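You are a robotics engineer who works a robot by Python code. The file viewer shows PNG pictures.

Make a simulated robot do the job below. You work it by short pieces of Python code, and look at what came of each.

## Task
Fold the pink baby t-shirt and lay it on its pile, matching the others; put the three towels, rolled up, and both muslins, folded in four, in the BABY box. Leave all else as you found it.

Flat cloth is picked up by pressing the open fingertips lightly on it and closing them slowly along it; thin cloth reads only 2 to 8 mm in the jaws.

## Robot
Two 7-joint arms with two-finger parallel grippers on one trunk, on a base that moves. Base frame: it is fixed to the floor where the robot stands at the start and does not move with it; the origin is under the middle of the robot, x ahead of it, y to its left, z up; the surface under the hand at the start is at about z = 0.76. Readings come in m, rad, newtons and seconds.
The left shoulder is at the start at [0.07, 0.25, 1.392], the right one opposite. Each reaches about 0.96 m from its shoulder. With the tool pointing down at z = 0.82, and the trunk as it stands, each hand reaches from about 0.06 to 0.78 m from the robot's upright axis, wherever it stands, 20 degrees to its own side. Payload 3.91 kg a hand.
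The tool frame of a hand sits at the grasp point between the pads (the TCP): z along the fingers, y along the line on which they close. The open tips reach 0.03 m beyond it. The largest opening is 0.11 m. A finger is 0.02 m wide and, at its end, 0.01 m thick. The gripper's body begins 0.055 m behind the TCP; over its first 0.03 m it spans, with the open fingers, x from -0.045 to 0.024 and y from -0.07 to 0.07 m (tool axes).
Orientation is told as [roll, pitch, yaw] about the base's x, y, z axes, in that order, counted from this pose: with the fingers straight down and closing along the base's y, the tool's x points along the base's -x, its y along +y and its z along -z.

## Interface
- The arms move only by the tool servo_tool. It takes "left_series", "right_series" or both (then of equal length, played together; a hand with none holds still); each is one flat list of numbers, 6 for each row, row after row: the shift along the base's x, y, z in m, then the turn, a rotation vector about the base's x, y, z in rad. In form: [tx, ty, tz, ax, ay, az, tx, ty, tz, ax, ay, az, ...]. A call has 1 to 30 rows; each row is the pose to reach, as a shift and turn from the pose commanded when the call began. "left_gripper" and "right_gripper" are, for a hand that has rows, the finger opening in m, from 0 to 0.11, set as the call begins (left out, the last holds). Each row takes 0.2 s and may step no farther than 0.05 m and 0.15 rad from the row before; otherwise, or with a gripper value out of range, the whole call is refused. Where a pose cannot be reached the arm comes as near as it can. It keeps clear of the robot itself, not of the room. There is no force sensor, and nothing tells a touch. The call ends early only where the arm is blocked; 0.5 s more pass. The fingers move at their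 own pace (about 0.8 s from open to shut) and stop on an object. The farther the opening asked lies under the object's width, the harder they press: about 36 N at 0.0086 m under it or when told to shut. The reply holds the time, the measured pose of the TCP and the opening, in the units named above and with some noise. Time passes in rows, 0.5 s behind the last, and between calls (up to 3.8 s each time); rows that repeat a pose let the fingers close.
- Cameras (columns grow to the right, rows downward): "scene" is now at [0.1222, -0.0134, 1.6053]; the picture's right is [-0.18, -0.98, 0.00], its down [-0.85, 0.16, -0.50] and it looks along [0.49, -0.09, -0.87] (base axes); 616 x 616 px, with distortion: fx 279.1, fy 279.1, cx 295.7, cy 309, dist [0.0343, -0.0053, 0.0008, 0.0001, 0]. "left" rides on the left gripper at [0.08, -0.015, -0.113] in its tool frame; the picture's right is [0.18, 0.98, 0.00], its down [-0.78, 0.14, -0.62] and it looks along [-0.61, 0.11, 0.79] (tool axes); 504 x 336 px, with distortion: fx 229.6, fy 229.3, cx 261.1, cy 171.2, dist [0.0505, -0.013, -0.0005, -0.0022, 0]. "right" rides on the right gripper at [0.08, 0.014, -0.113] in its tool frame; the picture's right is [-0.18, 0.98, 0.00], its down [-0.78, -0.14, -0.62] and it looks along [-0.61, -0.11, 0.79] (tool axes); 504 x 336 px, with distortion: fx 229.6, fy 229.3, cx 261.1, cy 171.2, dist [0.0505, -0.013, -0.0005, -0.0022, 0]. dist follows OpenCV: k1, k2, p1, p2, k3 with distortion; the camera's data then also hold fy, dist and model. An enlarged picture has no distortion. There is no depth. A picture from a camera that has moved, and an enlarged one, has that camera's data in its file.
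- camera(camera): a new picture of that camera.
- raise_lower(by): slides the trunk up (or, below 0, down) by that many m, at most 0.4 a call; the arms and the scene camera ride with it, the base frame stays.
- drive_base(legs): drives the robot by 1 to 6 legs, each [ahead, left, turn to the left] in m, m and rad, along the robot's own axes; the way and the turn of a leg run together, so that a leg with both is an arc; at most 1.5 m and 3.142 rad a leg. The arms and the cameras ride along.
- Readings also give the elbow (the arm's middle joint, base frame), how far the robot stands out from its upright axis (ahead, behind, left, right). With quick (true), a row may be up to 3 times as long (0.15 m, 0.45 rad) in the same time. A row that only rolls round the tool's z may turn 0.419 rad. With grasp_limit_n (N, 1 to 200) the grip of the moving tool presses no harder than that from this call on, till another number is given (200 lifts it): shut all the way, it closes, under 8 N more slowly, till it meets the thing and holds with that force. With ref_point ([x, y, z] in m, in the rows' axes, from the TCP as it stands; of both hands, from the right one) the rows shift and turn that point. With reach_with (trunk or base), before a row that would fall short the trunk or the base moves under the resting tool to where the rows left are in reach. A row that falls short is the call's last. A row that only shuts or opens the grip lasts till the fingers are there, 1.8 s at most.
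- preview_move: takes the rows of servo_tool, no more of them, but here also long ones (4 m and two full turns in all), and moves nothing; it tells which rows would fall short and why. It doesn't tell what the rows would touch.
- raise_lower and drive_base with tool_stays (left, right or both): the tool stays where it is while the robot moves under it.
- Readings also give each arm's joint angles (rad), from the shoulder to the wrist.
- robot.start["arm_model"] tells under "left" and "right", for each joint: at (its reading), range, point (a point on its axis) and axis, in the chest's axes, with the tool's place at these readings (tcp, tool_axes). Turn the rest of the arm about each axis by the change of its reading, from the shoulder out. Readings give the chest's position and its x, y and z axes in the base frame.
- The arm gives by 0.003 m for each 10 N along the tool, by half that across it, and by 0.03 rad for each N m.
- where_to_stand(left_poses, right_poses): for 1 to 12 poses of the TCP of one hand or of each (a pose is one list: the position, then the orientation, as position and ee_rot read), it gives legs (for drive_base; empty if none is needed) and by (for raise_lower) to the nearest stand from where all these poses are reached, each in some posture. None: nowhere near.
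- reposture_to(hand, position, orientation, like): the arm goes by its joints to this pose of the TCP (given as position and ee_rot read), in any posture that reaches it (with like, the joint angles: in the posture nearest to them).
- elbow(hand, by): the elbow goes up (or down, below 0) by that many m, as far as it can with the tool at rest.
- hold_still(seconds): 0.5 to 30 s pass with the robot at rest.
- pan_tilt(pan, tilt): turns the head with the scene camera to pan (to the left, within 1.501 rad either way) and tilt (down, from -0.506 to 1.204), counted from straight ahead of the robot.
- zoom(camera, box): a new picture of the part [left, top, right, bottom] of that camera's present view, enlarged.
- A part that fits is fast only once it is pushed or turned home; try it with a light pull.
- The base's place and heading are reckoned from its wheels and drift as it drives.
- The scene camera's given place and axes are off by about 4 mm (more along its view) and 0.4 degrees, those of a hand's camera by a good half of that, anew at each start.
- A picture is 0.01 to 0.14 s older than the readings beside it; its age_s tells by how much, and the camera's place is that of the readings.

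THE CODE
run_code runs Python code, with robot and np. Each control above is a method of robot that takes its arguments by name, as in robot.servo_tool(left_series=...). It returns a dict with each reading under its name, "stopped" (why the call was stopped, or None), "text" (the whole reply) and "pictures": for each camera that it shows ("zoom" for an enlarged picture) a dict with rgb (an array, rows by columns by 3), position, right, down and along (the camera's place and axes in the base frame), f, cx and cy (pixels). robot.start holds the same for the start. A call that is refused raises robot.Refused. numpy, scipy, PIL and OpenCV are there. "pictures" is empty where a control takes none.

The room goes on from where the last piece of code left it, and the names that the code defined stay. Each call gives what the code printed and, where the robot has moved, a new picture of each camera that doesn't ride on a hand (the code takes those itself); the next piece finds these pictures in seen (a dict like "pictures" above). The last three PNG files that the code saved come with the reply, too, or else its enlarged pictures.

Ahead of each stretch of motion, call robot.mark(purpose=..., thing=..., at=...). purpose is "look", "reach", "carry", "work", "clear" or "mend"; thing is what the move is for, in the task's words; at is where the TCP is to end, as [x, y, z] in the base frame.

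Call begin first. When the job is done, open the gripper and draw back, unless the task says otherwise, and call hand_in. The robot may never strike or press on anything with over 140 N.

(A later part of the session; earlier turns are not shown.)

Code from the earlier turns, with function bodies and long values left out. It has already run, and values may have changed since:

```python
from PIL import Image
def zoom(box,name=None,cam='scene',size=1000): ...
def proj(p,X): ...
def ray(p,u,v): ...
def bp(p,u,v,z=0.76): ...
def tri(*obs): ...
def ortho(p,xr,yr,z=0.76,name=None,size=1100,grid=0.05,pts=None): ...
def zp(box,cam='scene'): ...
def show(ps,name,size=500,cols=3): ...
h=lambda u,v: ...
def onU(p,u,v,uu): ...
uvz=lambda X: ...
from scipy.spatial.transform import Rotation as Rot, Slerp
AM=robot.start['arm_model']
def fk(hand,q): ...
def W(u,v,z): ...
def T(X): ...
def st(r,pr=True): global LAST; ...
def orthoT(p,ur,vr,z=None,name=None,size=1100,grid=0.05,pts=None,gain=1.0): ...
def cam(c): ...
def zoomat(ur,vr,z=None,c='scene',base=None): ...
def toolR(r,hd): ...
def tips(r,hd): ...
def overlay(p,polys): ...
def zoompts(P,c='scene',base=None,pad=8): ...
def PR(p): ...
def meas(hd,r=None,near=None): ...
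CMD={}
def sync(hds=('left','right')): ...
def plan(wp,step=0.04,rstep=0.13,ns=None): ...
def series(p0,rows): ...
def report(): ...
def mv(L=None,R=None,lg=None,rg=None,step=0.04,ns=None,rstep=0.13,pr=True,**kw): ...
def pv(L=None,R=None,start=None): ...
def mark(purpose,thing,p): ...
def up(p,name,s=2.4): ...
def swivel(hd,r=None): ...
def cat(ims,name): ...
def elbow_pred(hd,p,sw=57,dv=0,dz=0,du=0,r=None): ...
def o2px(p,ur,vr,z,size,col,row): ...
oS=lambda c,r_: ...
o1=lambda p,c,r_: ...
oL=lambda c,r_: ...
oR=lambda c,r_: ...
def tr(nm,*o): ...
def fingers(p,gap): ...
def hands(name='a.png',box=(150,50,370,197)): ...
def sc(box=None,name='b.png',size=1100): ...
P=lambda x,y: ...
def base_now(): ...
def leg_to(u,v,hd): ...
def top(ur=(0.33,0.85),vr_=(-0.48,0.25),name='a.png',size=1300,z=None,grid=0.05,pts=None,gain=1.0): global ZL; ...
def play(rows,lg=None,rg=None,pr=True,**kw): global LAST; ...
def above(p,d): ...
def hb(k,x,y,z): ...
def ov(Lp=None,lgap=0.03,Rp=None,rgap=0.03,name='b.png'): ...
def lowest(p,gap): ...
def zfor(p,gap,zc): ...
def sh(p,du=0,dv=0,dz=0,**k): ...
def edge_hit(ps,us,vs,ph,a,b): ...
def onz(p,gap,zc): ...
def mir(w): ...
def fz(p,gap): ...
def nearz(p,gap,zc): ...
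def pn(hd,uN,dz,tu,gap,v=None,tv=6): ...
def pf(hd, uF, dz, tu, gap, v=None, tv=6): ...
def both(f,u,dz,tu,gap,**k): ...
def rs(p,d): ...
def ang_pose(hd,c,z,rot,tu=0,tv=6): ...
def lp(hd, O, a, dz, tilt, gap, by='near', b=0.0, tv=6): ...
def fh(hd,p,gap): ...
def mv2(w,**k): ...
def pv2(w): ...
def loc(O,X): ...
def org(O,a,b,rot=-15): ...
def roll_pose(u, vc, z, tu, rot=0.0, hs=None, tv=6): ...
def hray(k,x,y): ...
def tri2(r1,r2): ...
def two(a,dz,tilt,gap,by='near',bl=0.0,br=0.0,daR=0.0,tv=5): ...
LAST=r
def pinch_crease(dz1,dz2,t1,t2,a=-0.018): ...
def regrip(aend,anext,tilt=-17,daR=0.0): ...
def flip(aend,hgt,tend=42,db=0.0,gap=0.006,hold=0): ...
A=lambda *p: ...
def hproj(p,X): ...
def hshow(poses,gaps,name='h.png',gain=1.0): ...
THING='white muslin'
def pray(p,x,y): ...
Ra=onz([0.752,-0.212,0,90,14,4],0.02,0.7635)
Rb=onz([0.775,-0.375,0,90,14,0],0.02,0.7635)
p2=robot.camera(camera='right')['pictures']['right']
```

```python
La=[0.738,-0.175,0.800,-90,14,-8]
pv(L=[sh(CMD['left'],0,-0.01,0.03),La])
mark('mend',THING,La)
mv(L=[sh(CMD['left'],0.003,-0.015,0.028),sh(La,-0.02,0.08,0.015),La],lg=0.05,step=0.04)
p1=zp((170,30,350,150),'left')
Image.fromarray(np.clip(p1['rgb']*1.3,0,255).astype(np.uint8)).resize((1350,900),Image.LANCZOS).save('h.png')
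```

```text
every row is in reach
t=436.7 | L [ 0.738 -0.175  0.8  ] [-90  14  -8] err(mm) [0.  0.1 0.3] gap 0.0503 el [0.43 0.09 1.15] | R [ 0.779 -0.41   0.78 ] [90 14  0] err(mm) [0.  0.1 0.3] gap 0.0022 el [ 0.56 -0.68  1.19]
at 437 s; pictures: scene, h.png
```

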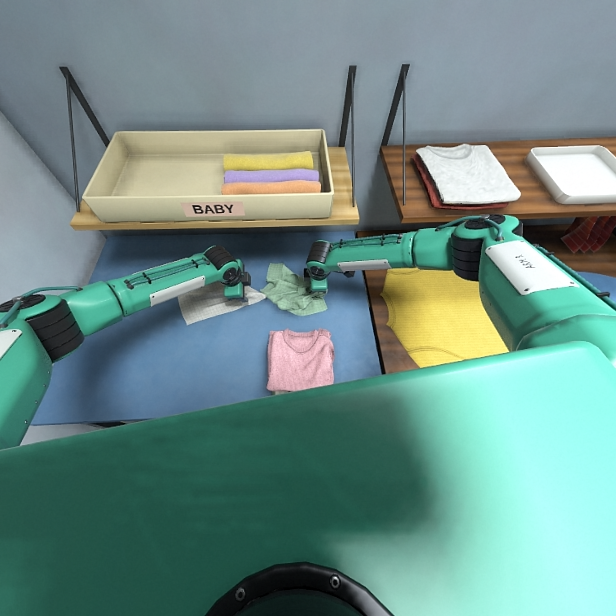

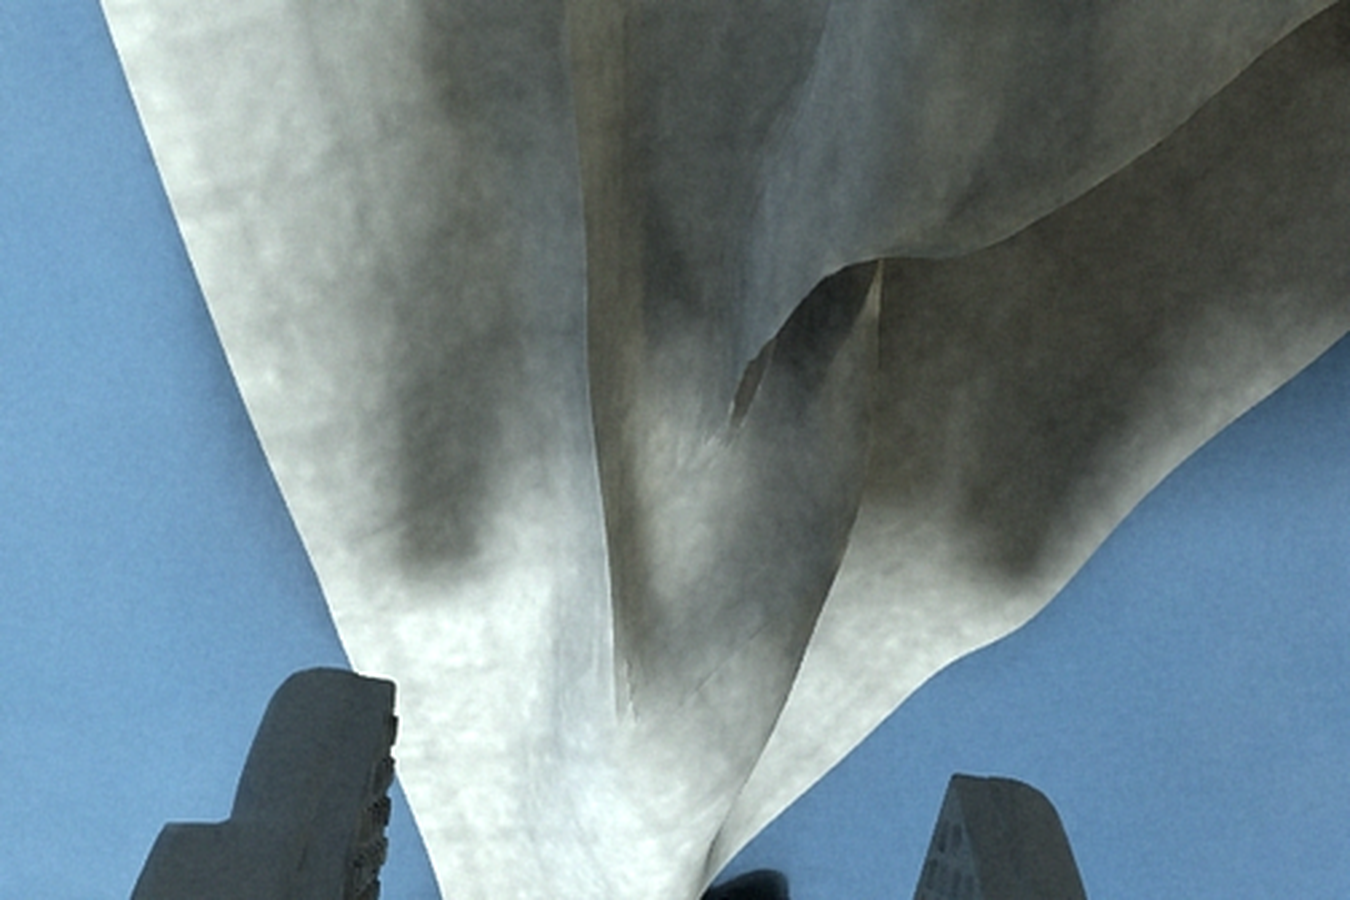

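```python
p1=zp((205,130,325,210),'left')
Image.fromarray(np.clip(p1['rgb']*1.1,0,255).astype(np.uint8)).resize((1350,900),Image.LANCZOS).save('h.png')
sc([240,280,290,315],'b.png',size=1000)
```

```text
at 437 s; pictures: h.png, b.png
```

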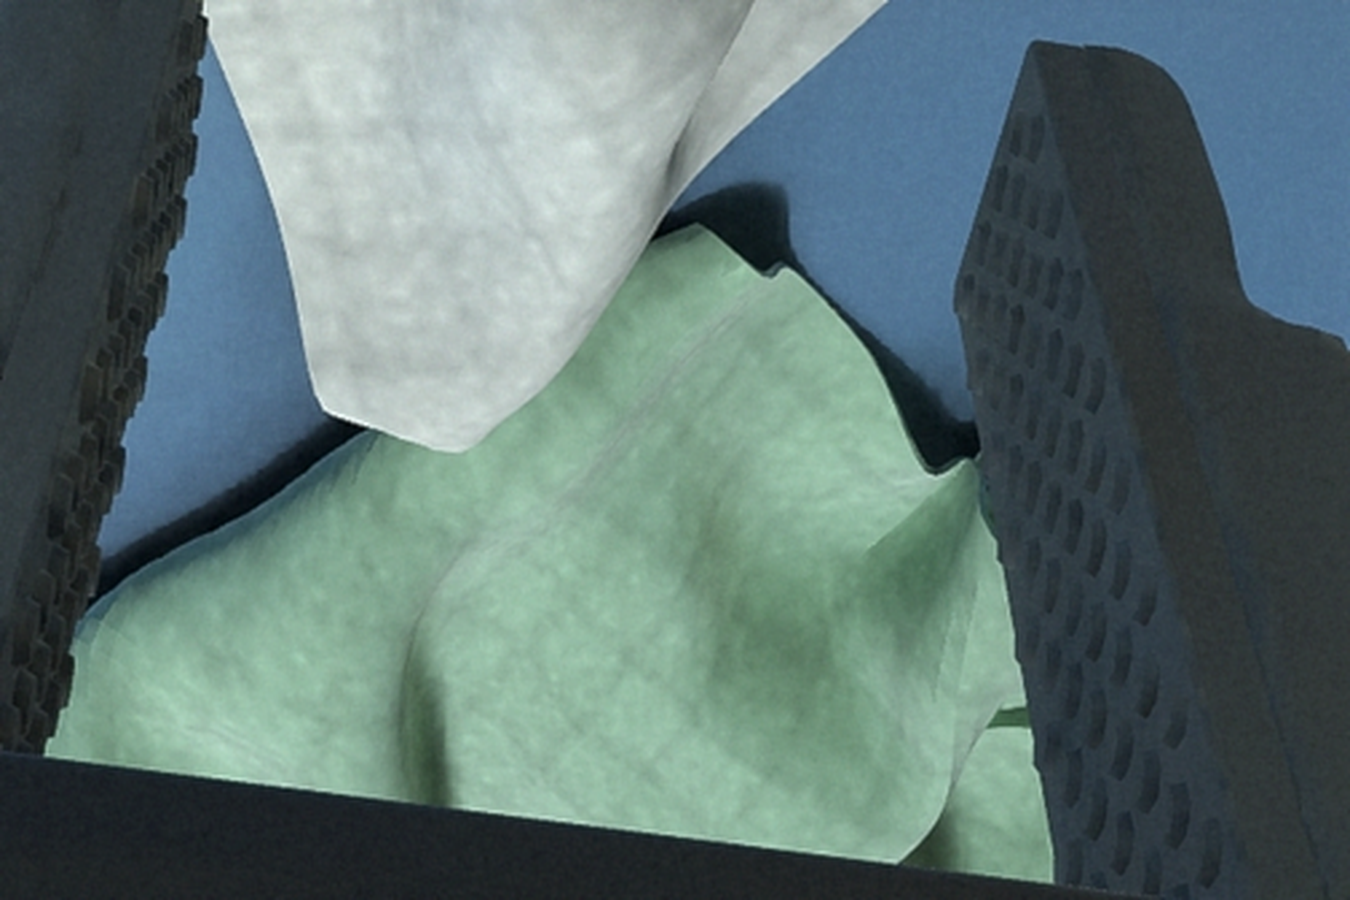

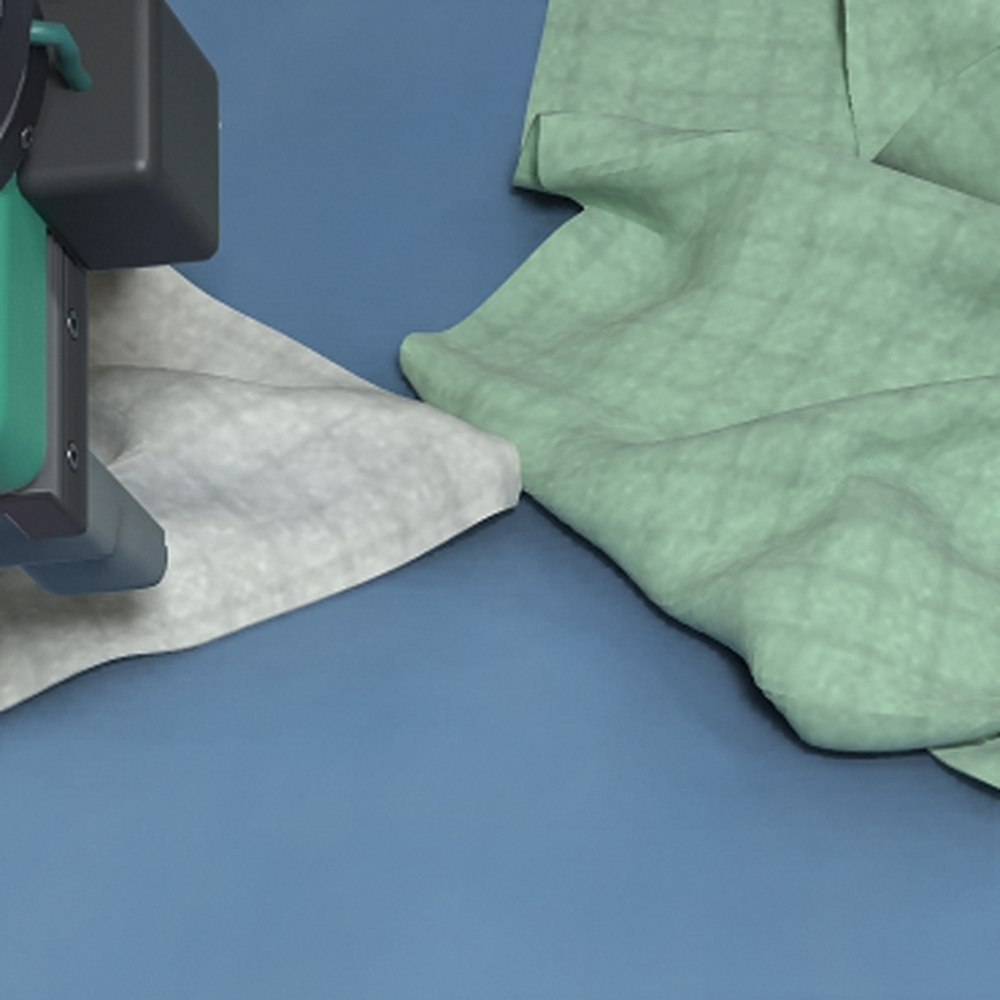

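```python
Lb=onz([0.744,-0.183,0,-90,4,-8],0.062,0.7575-0.001)
print(Lb,fz(Lb,0.062))
mark('mend',THING,Lb)
mv(L=[Lb],lg=0.062,step=0.015)
mv(L=[onz(Lb,0.01,0.7575+0.0005)],lg=0,ns=[4],grasp_limit_n=35)
Lc=[0.715,-0.172,0.822,-90,22,-8]
mv(L=[sh(Lc,0.01,-0.004,-0.035,tu=14),Lc],step=0.02)
sc([225,262,305,322],'b.png',size=1100)
p1=zp((180,90,345,200),'left'); p2=zp((150,90,345,220),'right')
cat([Image.fromarray(np.clip(p['rgb']*1.2,0,255).astype(np.uint8)).resize((900,600),Image.LANCZOS) for p in (p1,p2)],'h.png')
```

```text
[0.744, -0.183, np.float64(0.7627170078962409), -90, 4, -8] (np.float64(0.7565), np.float64(0.7615061574517448))
t=437.8 | L [ 0.744 -0.184  0.764] [-90   4  -8] err(mm) [-0.2 -1.1  1.2] gap 0.0625 el [0.45 0.04 1.14] | R [ 0.779 -0.41   0.779] [90 14  0] err(mm) [-0.2  0.   0.2] gap 0.0022 el [ 0.56 -0.68  1.19] 
t=439.5 | L [ 0.744 -0.183  0.763] [-90   4  -8] err(mm) [ 0.  -0.1  0.4] gap 0.0022 el [0.45 0.04 1.14] | R [ 0.779 -0.41   0.78 ] [90 14  0] err(mm) [-0.  -0.   0.3] gap 0.0022 el [ 0.56 -0.68  1.19] 
t=440.8 | L [ 0.715 -0.173  0.823] [-90  22  -8] err(mm) [-0.4 -0.8  0.9] gap 0.0022 el [0.41 0.13 1.16] | R [ 0.779 -0.409  0.78 ] [90 14  0] err(mm) [-0.2  0.8  0.6] gap 0.0022 el [ 0.56 -0.68  1.19]
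at 441 s; pictures: scene, b.png, h.png
```

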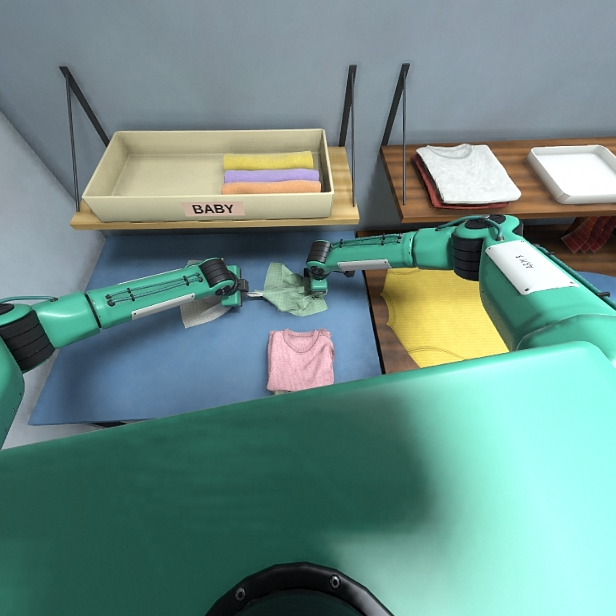

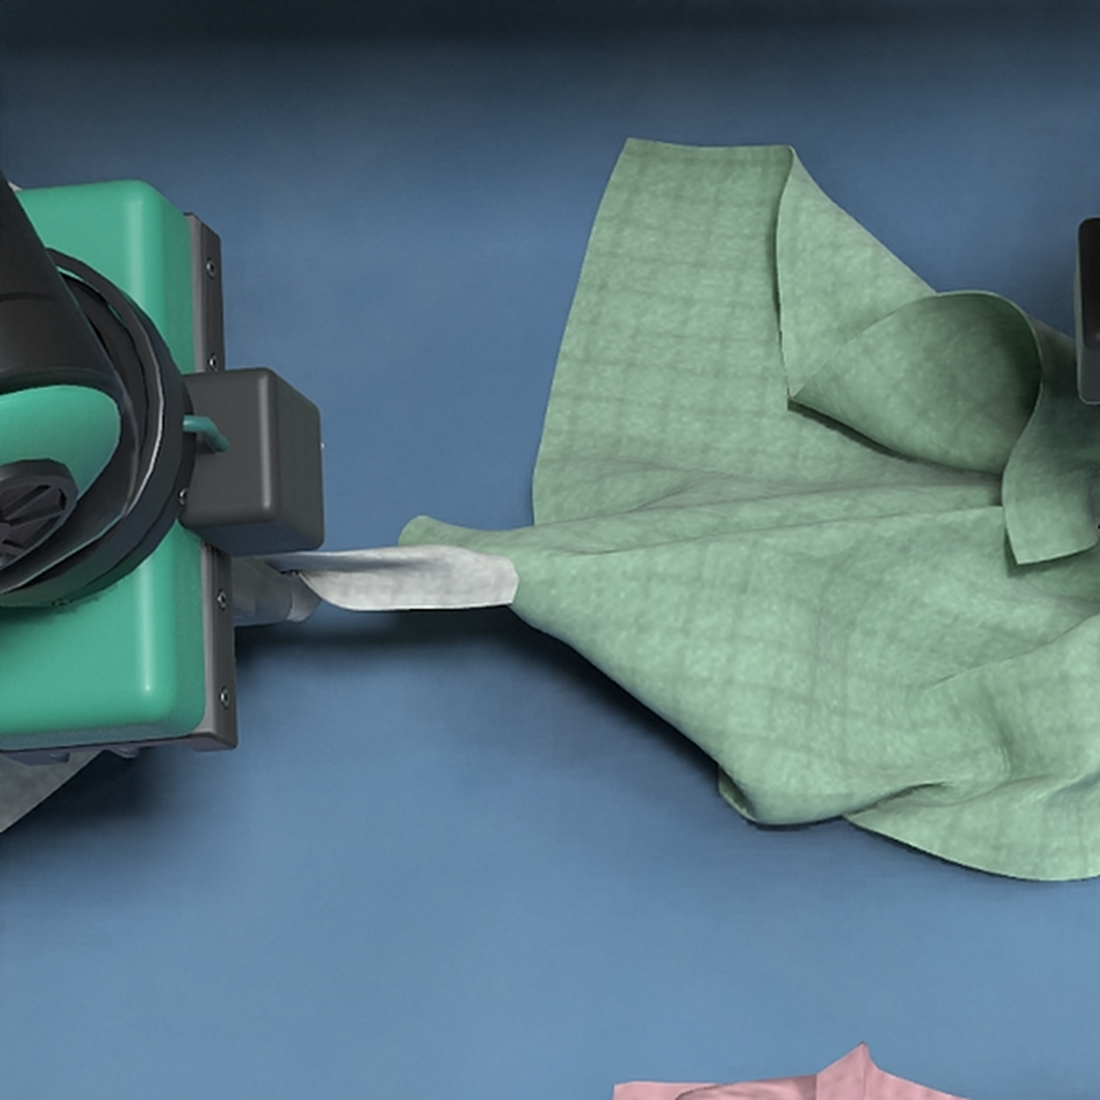

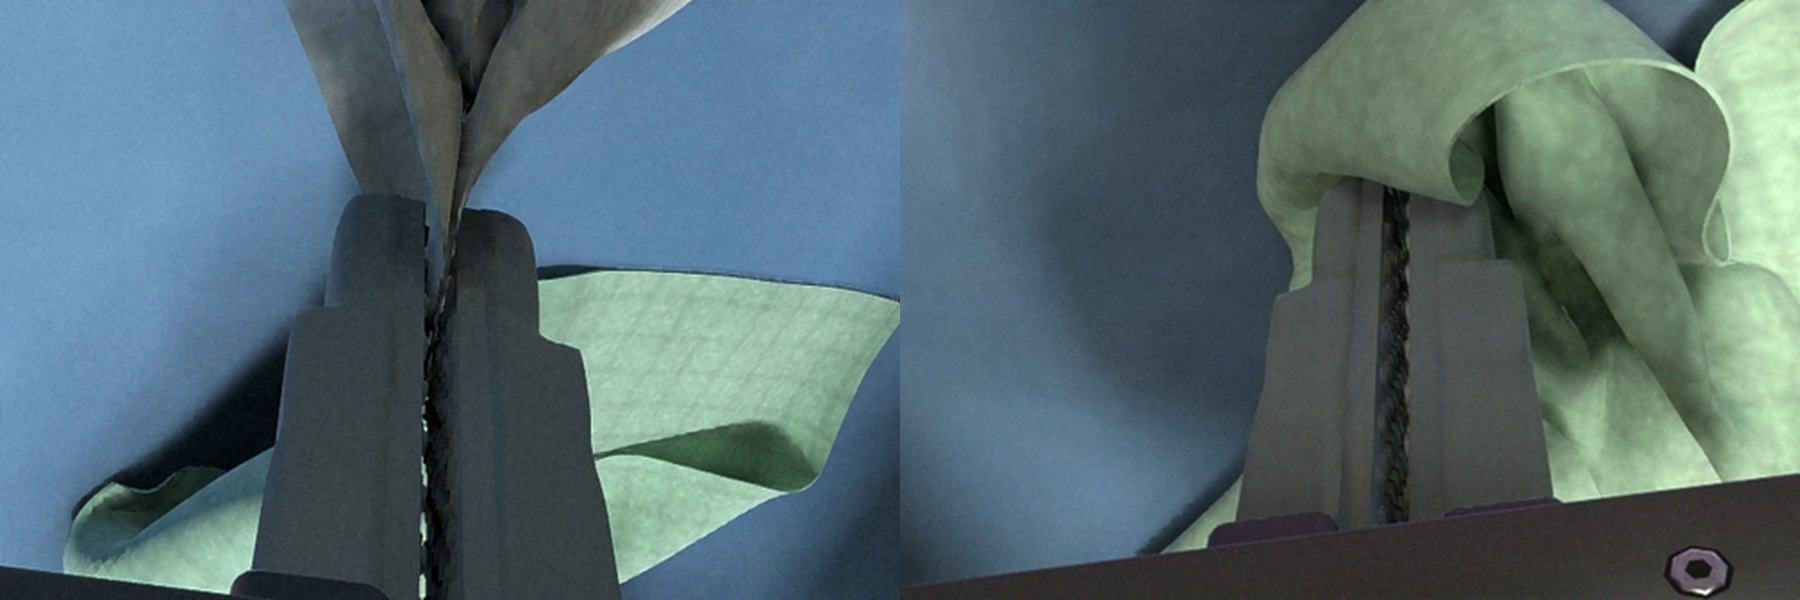

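```python
mv(L=[sh(CMD['left'],-0.006,0.024,0.004)],step=0.012)
sc([215,262,305,322],'b.png',size=1100)
```

```text
t=441.9 | L [ 0.709 -0.15   0.826] [-90  22  -8] err(mm) [ 0.1 -1.9  0.3] gap 0.0022 el [0.4  0.15 1.16] | R [ 0.778 -0.407  0.781] [90 14  1] err(mm) [-0.6  2.9  1.4] gap 0.0022 el [ 0.56 -0.68  1.19]
at 442 s; pictures: scene, b.png
```

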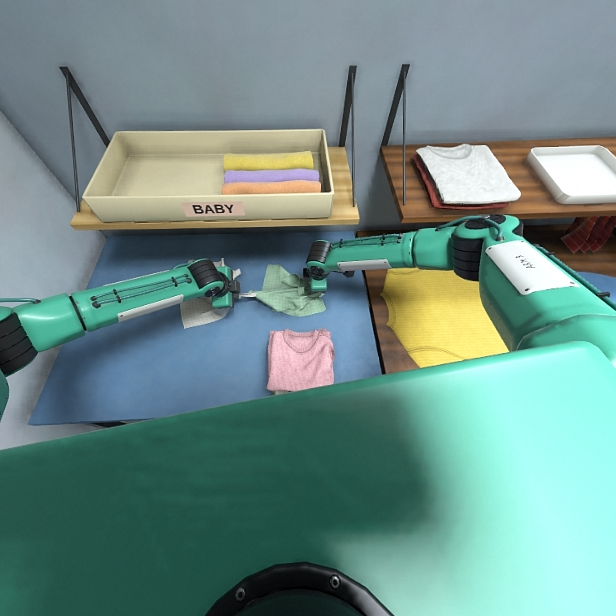

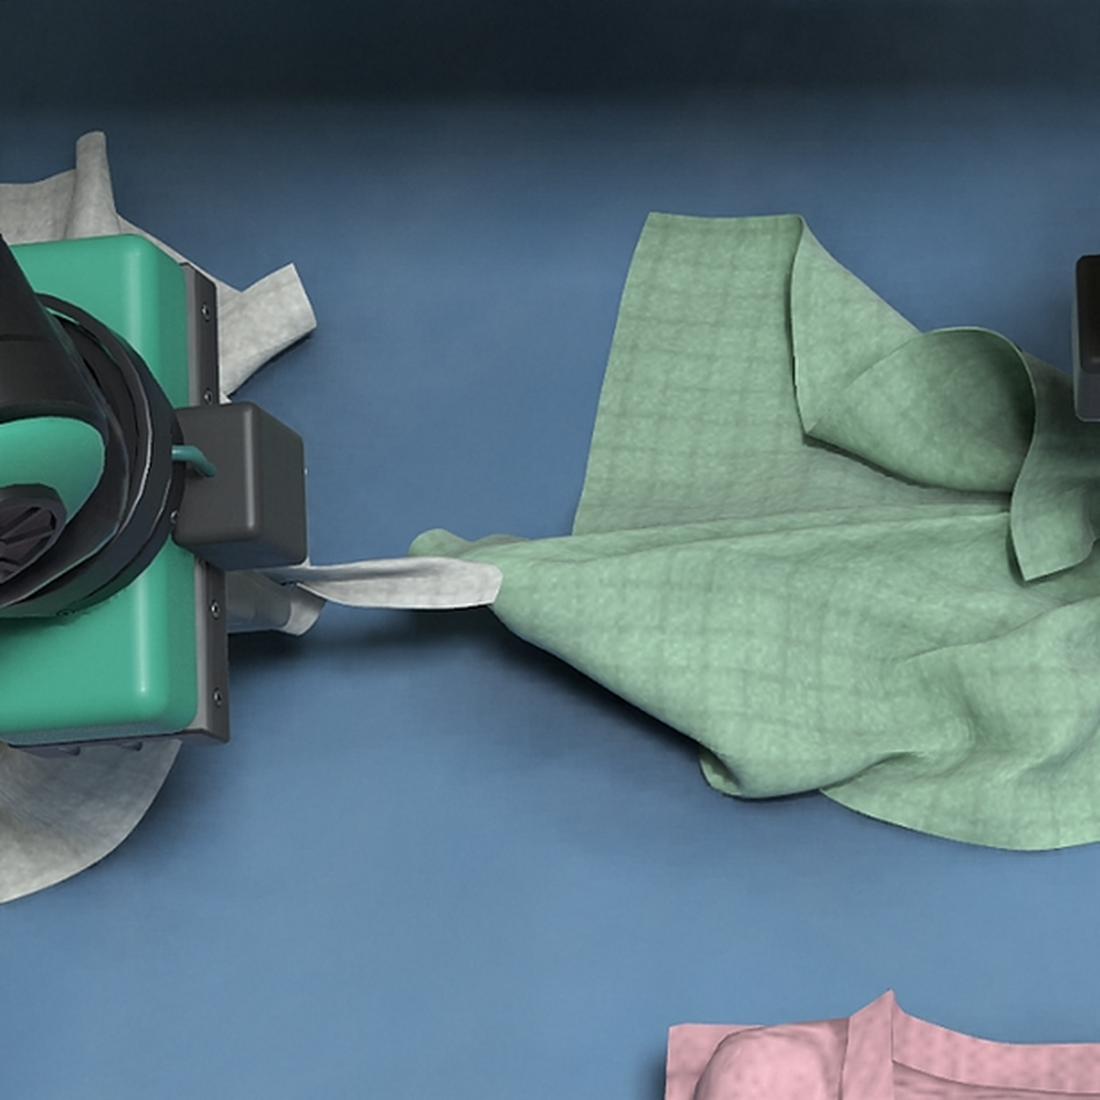

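```python
mv(L=[sh(CMD['left'],-0.008,0.029,0.005)],step=0.03)
sc([205,262,305,322],'b.png',size=1100)
```

```text
t=442.6 | L [ 0.701 -0.124  0.831] [-90  22  -9] err(mm) [-0.4 -4.5  0.2] gap 0.0022 el [0.39 0.17 1.17] | R [ 0.777 -0.404  0.782] [90 14  1] err(mm) [-1.8  6.5  2.4] gap 0.0022 el [ 0.56 -0.68  1.19]
at 443 s; pictures: scene, b.png
```

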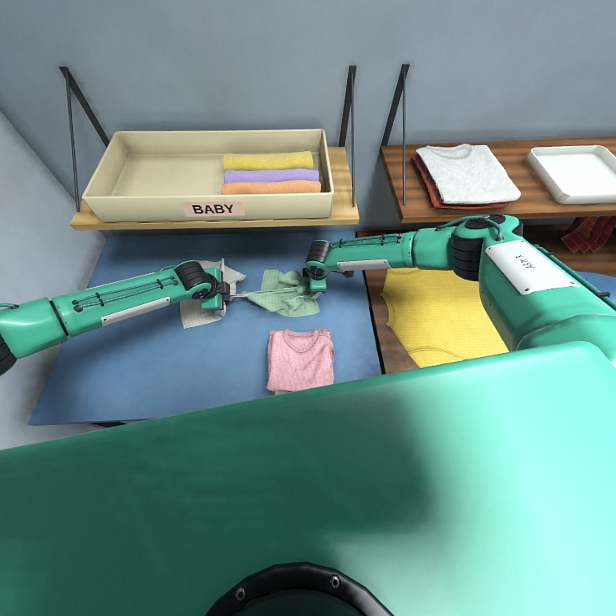

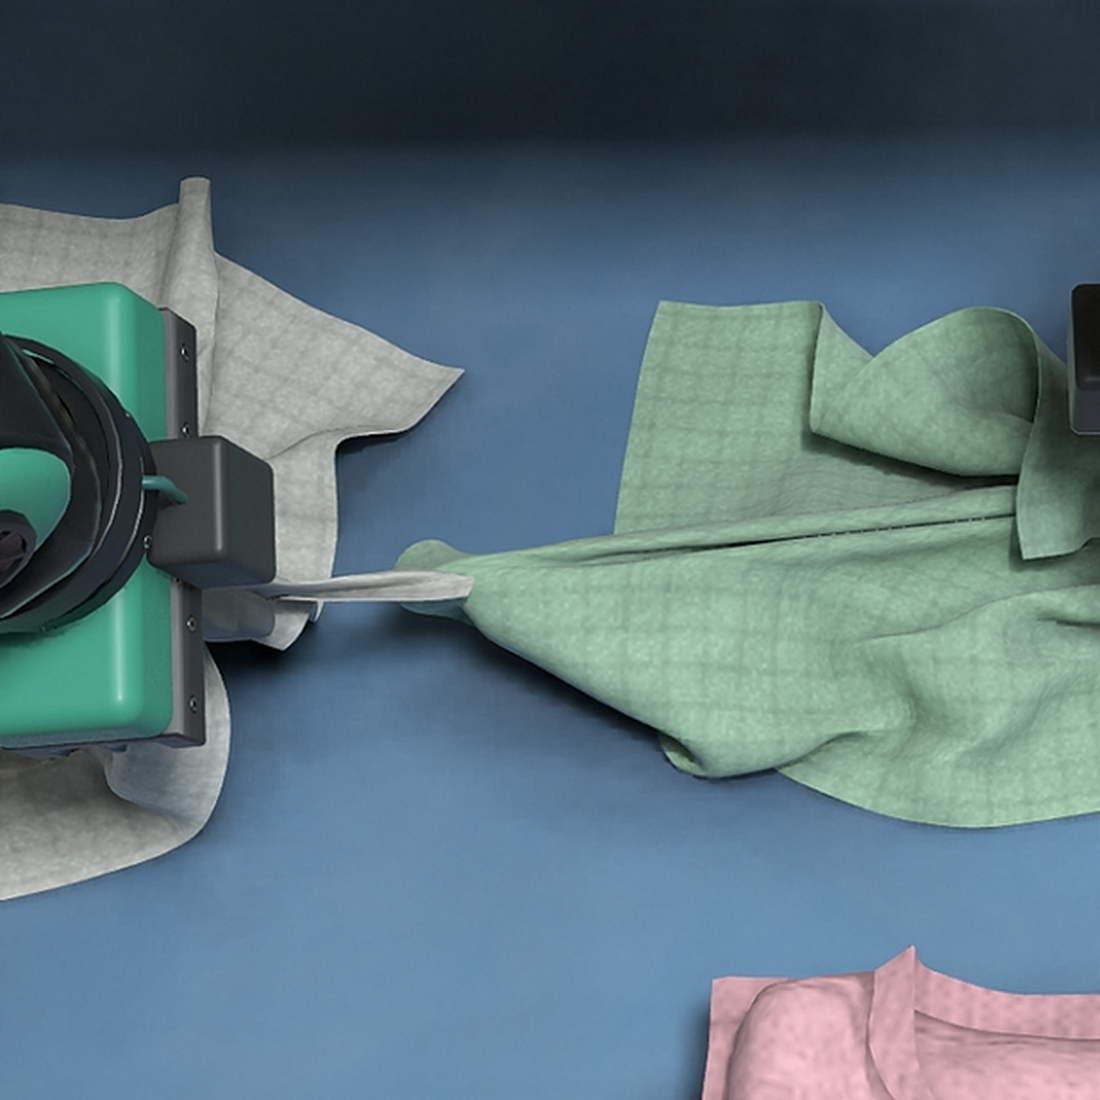

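```python
print({k:v for k,v in LAST.items() if k not in('text','pictures')})
print(CMD)
sc([232,284,262,304],'b.png',size=1000)
```

```text
{'stopped': None, 'time': 442.6, 'left_position': [0.6997, -0.0303, 0.8568], 'left_ee_rot': [0.388, -0.15, -1.471], 'left_finger_gap': 0.0022, 'left_joint angles': [1.026, 0.571, -1.637, 1.534, 0.826, -0.866, -0.518], 'left_elbow': [0.3659, 0.2159, 1.172], 'right_position': [0.8157, -0.3023, 0.8088], 'right_ee_rot': [-0.245, -0.014, 1.707], 'right_finger_gap': 0.0022, 'right_joint angles': [1.131, 0.463, -1.836, 1.258, 1.026, -0.911, -0.34], 'right_elbow': [0.6391, -0.6, 1.192], "left joints allow a turn about the tool's z of": [3.142, -4.538], 'trunk travel left (down, up)': [-0.788, 0.152], 'robot x, y, heading': [0.1421, -0.3178, 0.281], 'stands out': [0.69, 0.29, 0.52, 0.49], 'chest position': [0.1449, -0.3154, 1.3528], 'chest axes': [[0.9598, 0.2808, -0.004], [-0.2808, 0.9598, -0.0008], [0.0036, 0.0019, 1.0]], 'head pan, tilt': [-0.185, 1.044]}
{'left': array([  0.701,  -0.119,   0.831, -90.   ,  22.   ,  -8.   ]), 'right': array([ 0.779     , -0.41      ,  0.77927903, 90.        , 14.        ,
        0.        ])}
at 443 s; pictures: b.png
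```

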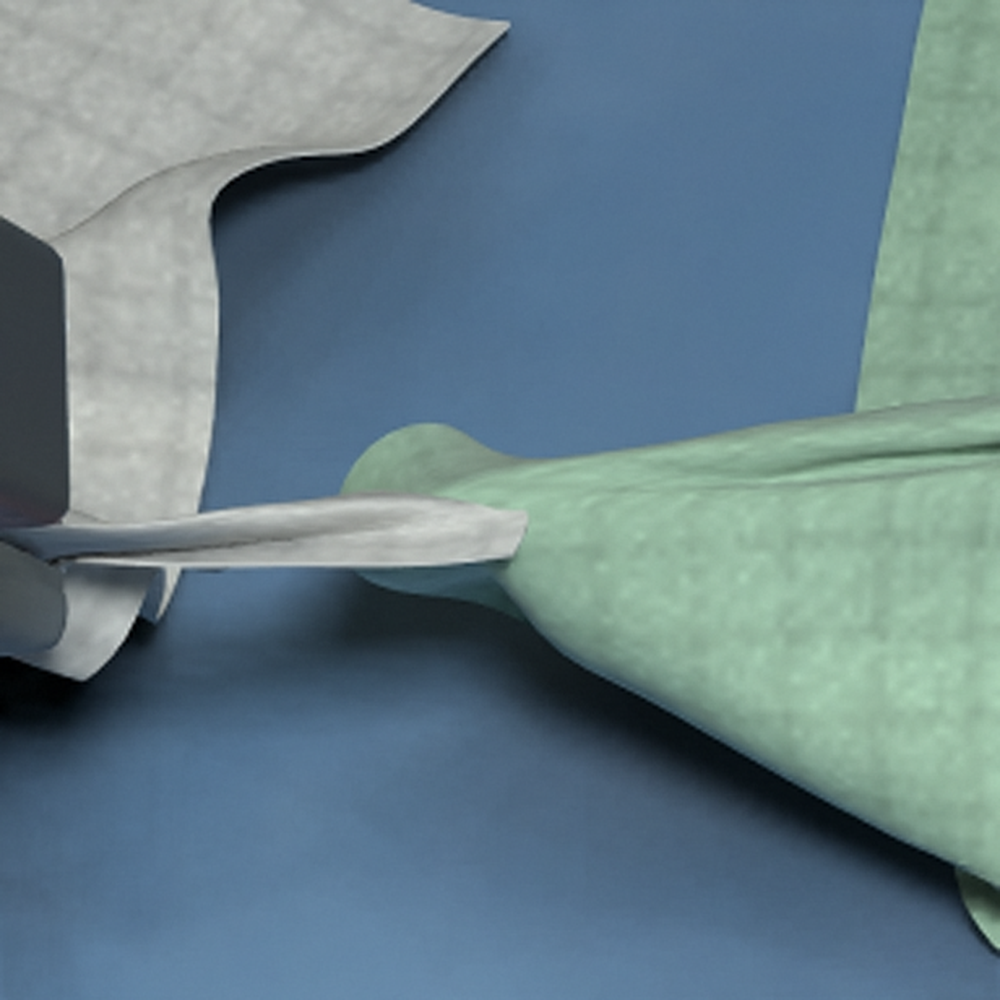

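```python
mv(L=[sh(CMD['left'],-0.008,0.030,0.006)],step=0.035)
sc([200,262,305,322],'b.png',size=1100)
```

```text
t=443.7 | L [ 0.694 -0.1    0.836] [-90  22 -10] err(mm) [  0.7 -11.   -0.5] gap 0.0022 el [0.38 0.19 1.18] | R [ 0.775 -0.395  0.784] [91 14  2] err(mm) [-3.8 14.8  4.9] gap 0.0022 el [ 0.56 -0.68  1.19]
at 444 s; pictures: scene, b.png
```

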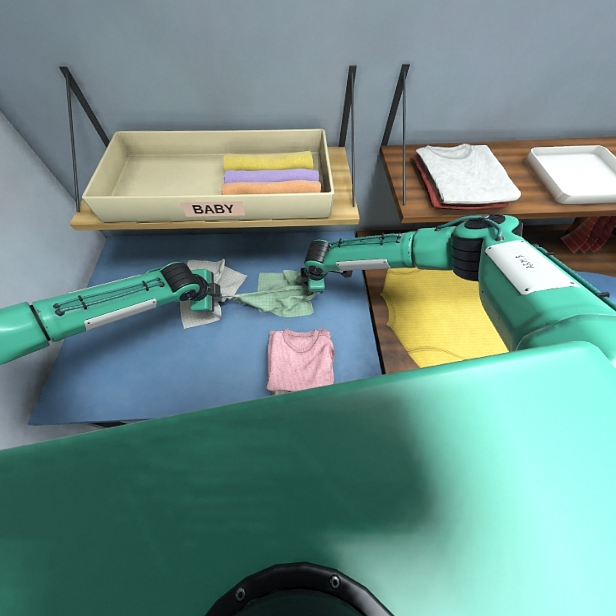

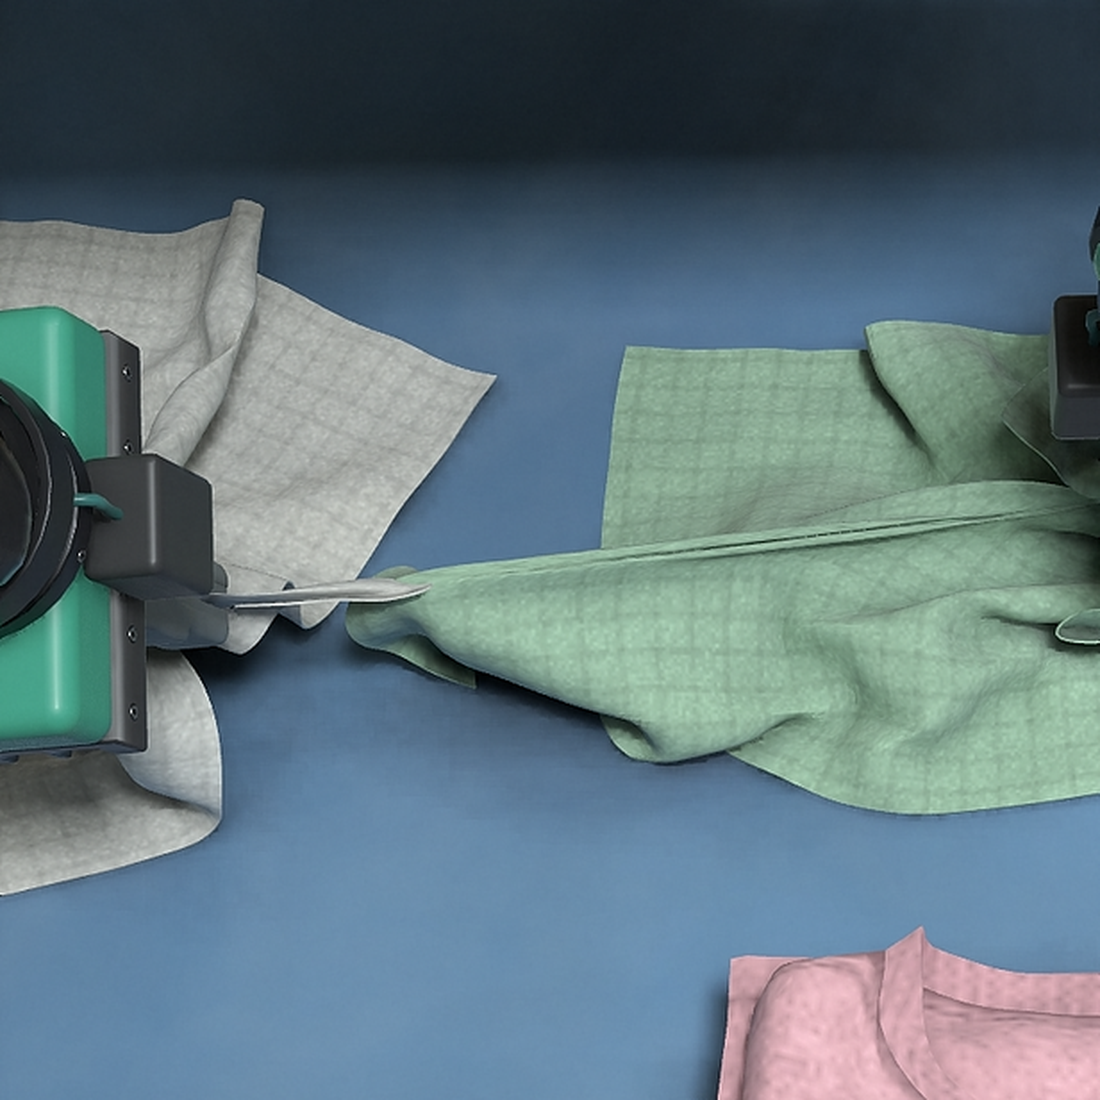

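```python
q0=np.array([1.131, 0.463, -1.836, 1.258, 1.026, -0.911, -0.34]);q1=np.array(LAST['right_joint angles'])
print(q1-q0, LAST['right_ee_rot'], LAST['chest position'], LAST['chest axes'],LAST['robot x, y, heading'])
def jac(hd,r):
    m=AM[hd];C=np.array(r['chest axes']).T;c=np.array(r['chest position']);q=np.array(r[hd+'_joint angles'])
    pts=[np.array(p,float) for p in m['point']];ax=[np.array(a,float) for a in m['axis']];tcp=np.array(m['tcp'],float)
    for i in range(7):
        R=Rot.from_rotvec(ax[i]*(q[i]-m['at'][i]))
        for j in range(i+1,7):
            pts[j]=pts[i]+R.apply(pts[j]-pts[i]);ax[j]=R.apply(ax[j])
        tcp=pts[i]+R.apply(tcp-pts[i])
    pts=[c+C@p for p in pts];ax=[C@a for a in ax];return pts,ax,c+C@tcp
pts,ax,tcp=jac('right',LAST);print(tcp,LAST['right_position'])
tip=W(*meas('right',near=90)[:3]);d=W(*meas('left',near=-90)[:3])-tip;d/=np.linalg.norm(d)
print('lever',np.round([np.cross(a,tip-p)@d for p,a in zip(pts,ax)],3))
pts,ax,tcp=jac('right',robot.start)
for n,f in (('x',[1,0,0]),('y',[0,1,0]),('z',[0,0,1])):
    print(n,np.round([np.cross(a,tcp-p)@np.array(f) for p,a in zip(pts,ax)],3),np.round([a@np.array(f) for a in ax],2))
print(robot.start['right_ee_rot'])
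```

```text
[ 0.    -0.002  0.005  0.007  0.007  0.012 -0.006] [-0.242, -0.035, 1.717] [0.1448, -0.3152, 1.3528] [[0.9598, 0.2808, -0.0039], [-0.2808, 0.9598, -0.0009], [0.0035, 0.002, 1.0]] [0.142, -0.3178, 0.281]
[ 0.81031269 -0.29580438  0.81432391] [0.8128, -0.2949, 0.8113]
lever [ 0.037 -0.773  0.256  0.459  0.089  0.185 -0.002]
x [ 0.421 -0.043  0.218 -0.03  -0.093  0.166  0.   ] [ 0.   -0.79  0.48  0.26  0.87  0.49  0.01]
y [ 0.    -0.666 -0.13   0.305  0.165  0.093 -0.   ] [-1.   -0.   -0.62 -0.57  0.49 -0.87 -0.  ]
z [ 0.543  0.055  0.303  0.233 -0.001  0.002  0.   ] [ 0.   -0.62 -0.62  0.78  0.07  0.01 -1.  ]
[-0.002, -0.007, -0.004]
at 444 s; pictures: none, as the robot has not moved
```

```python
import time
t0=time.time()
sc([215,286,245,306],'a.png',size=900)
LAST=robot.hold_still(seconds=2.0);report();print(time.time()-t0)
sc([215,286,245,306],'b.png',size=900)
```

```text
t=446.0 | L [ 0.693 -0.1    0.837] [-90  22 -10] err(mm) [  0.5 -11.5   0.1] gap 0.0022 el [0.38 0.19 1.18] | R [ 0.776 -0.396  0.784] [91 14  2] err(mm) [-3.5 14.3  4.5] gap 0.0022 el [ 0.56 -0.68  1.19] 
7.4745495319366455
at 446 s; pictures: scene, a.png, b.png
```

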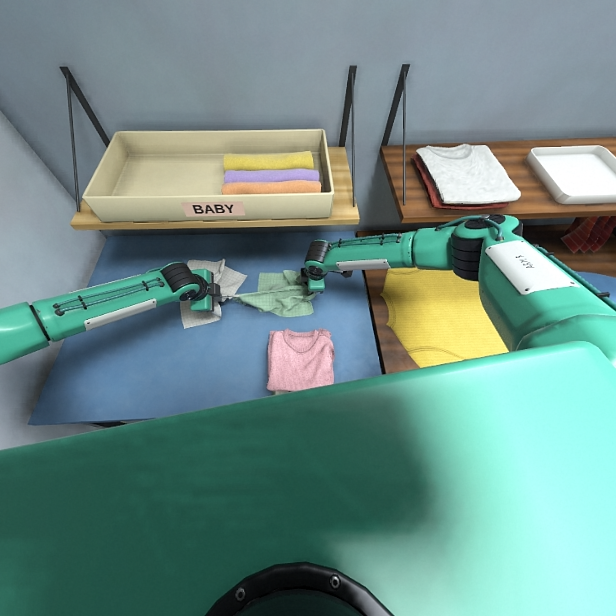

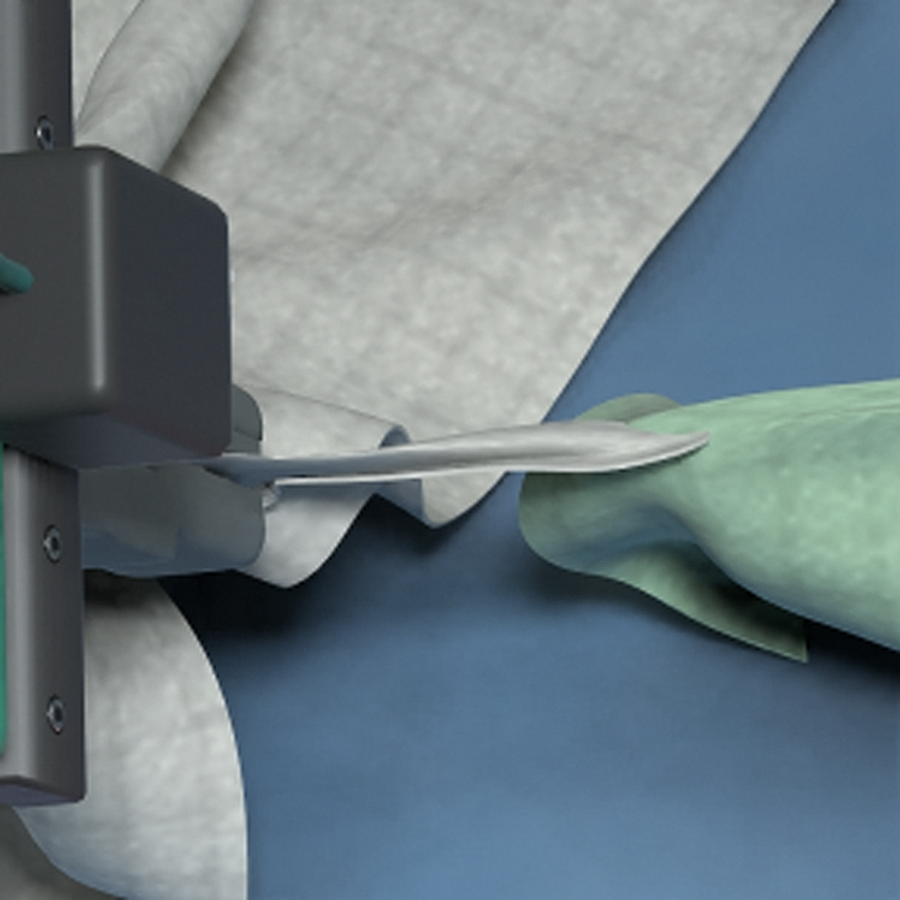

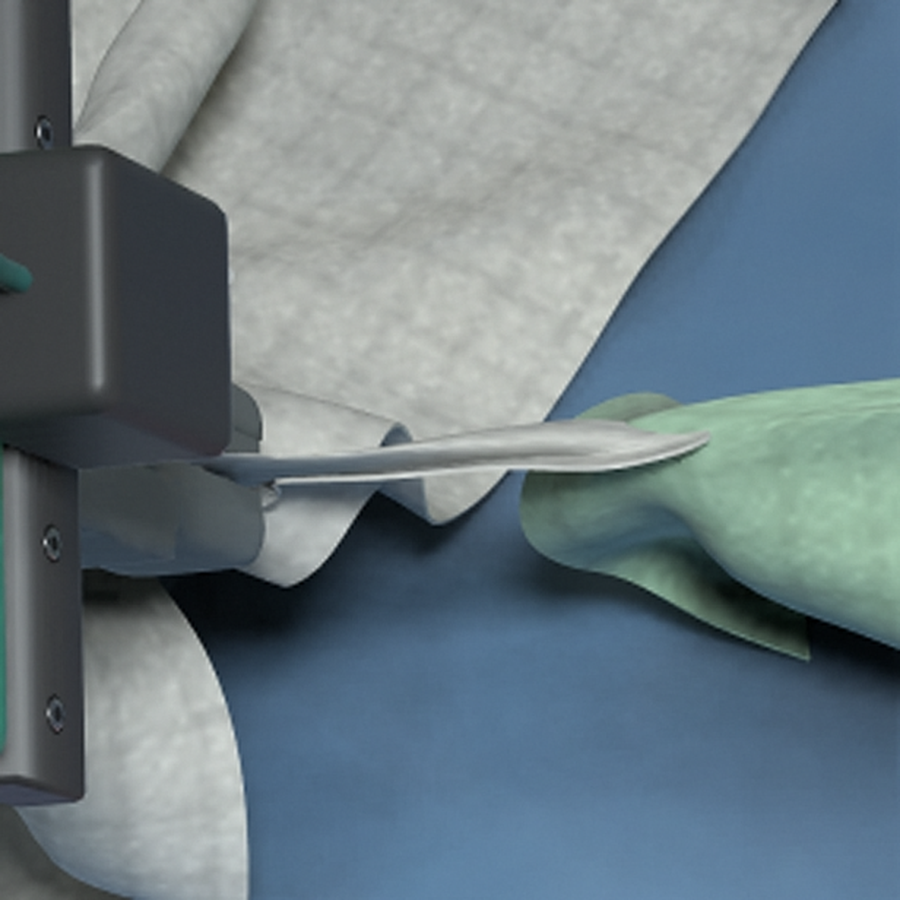

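```python
Ls=[0.705,-0.178,0.800,-90,18,-24]
Rs=[0.722,-0.262,0.815,90,14,24]
pv(L=[Ls],R=[sh(CMD['right'],0,0,0.001)])
mark('mend',THING,Ls)
mv(L=[Ls],step=0.03)
mv(R=[sh(CMD['right'],0,0,0.004),sh(CMD['right'],-0.01,0.02,0.045,tv=6),Rs],rg=0.03,ns=[2,None,None],step=0.035)
hp=hands('h.png',(110,10,410,210))
sc([225,270,305,325],'b.png',size=1000)
```

```text
every row is in reach
t=447.5 | L [ 0.704 -0.178  0.8  ] [-90  18 -24] err(mm) [-0.6 -0.3  0. ] gap 0.0022 el [0.39 0.14 1.15] | R [ 0.779 -0.41   0.779] [90 14  0] err(mm) [0.  0.4 0.2] gap 0.0022 el [ 0.56 -0.68  1.19] 
t=449.8 | L [ 0.704 -0.179  0.8  ] [-90  18 -24] err(mm) [-0.6 -1.2  0.2] gap 0.0022 el [0.39 0.14 1.15] | R [ 0.722 -0.262  0.815] [90 14 24] err(mm) [-0.  -0.2  0.3] gap 0.0303 el [ 0.55 -0.66  1.17]
at 450 s; pictures: scene, h.png, b.png
```

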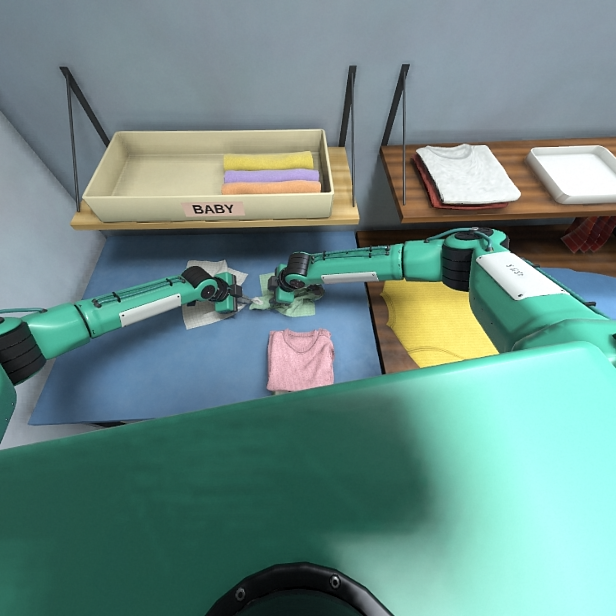

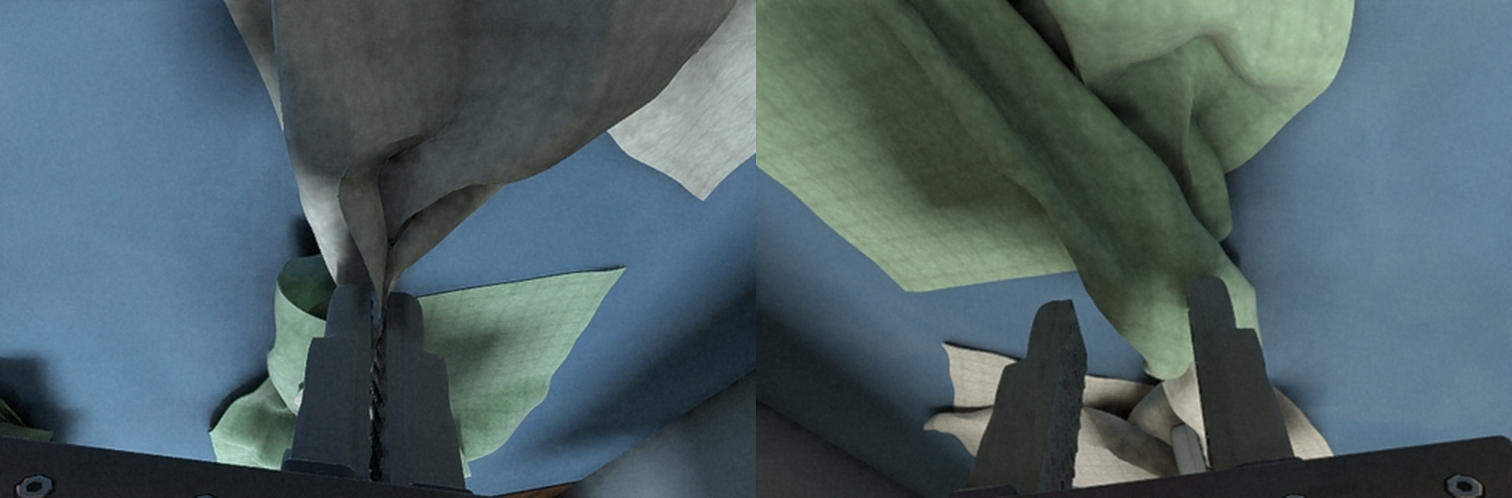

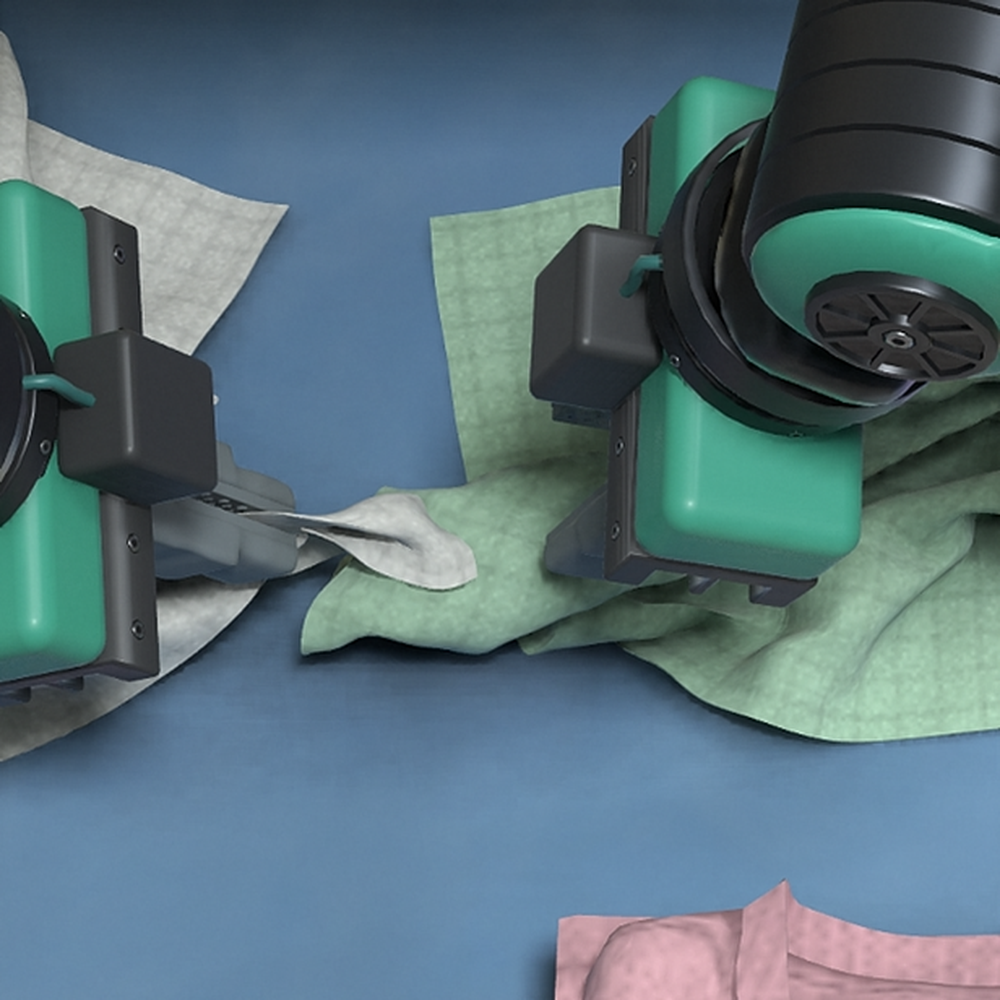

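```python
ps=sc([240,285,280,320],'b.png',size=1000)
print(type(ps), ps['rgb'].shape if isinstance(ps,dict) else None)
p2=zp((230,120,350,200),'right')
Image.fromarray(np.clip(p2['rgb']*1.5,0,255).astype(np.uint8)).resize((1200,800),Image.LANCZOS).save('h.png');print(p2['rgb'].shape)
top((0.64,0.80),(-0.32,-0.14),name='t.png',size=900,z=0.778,grid=0.02)
```

```text
<class 'dict'> (616, 616, 3)
(332, 504, 3)
at 450 s; pictures: b.png, h.png, t.png
```

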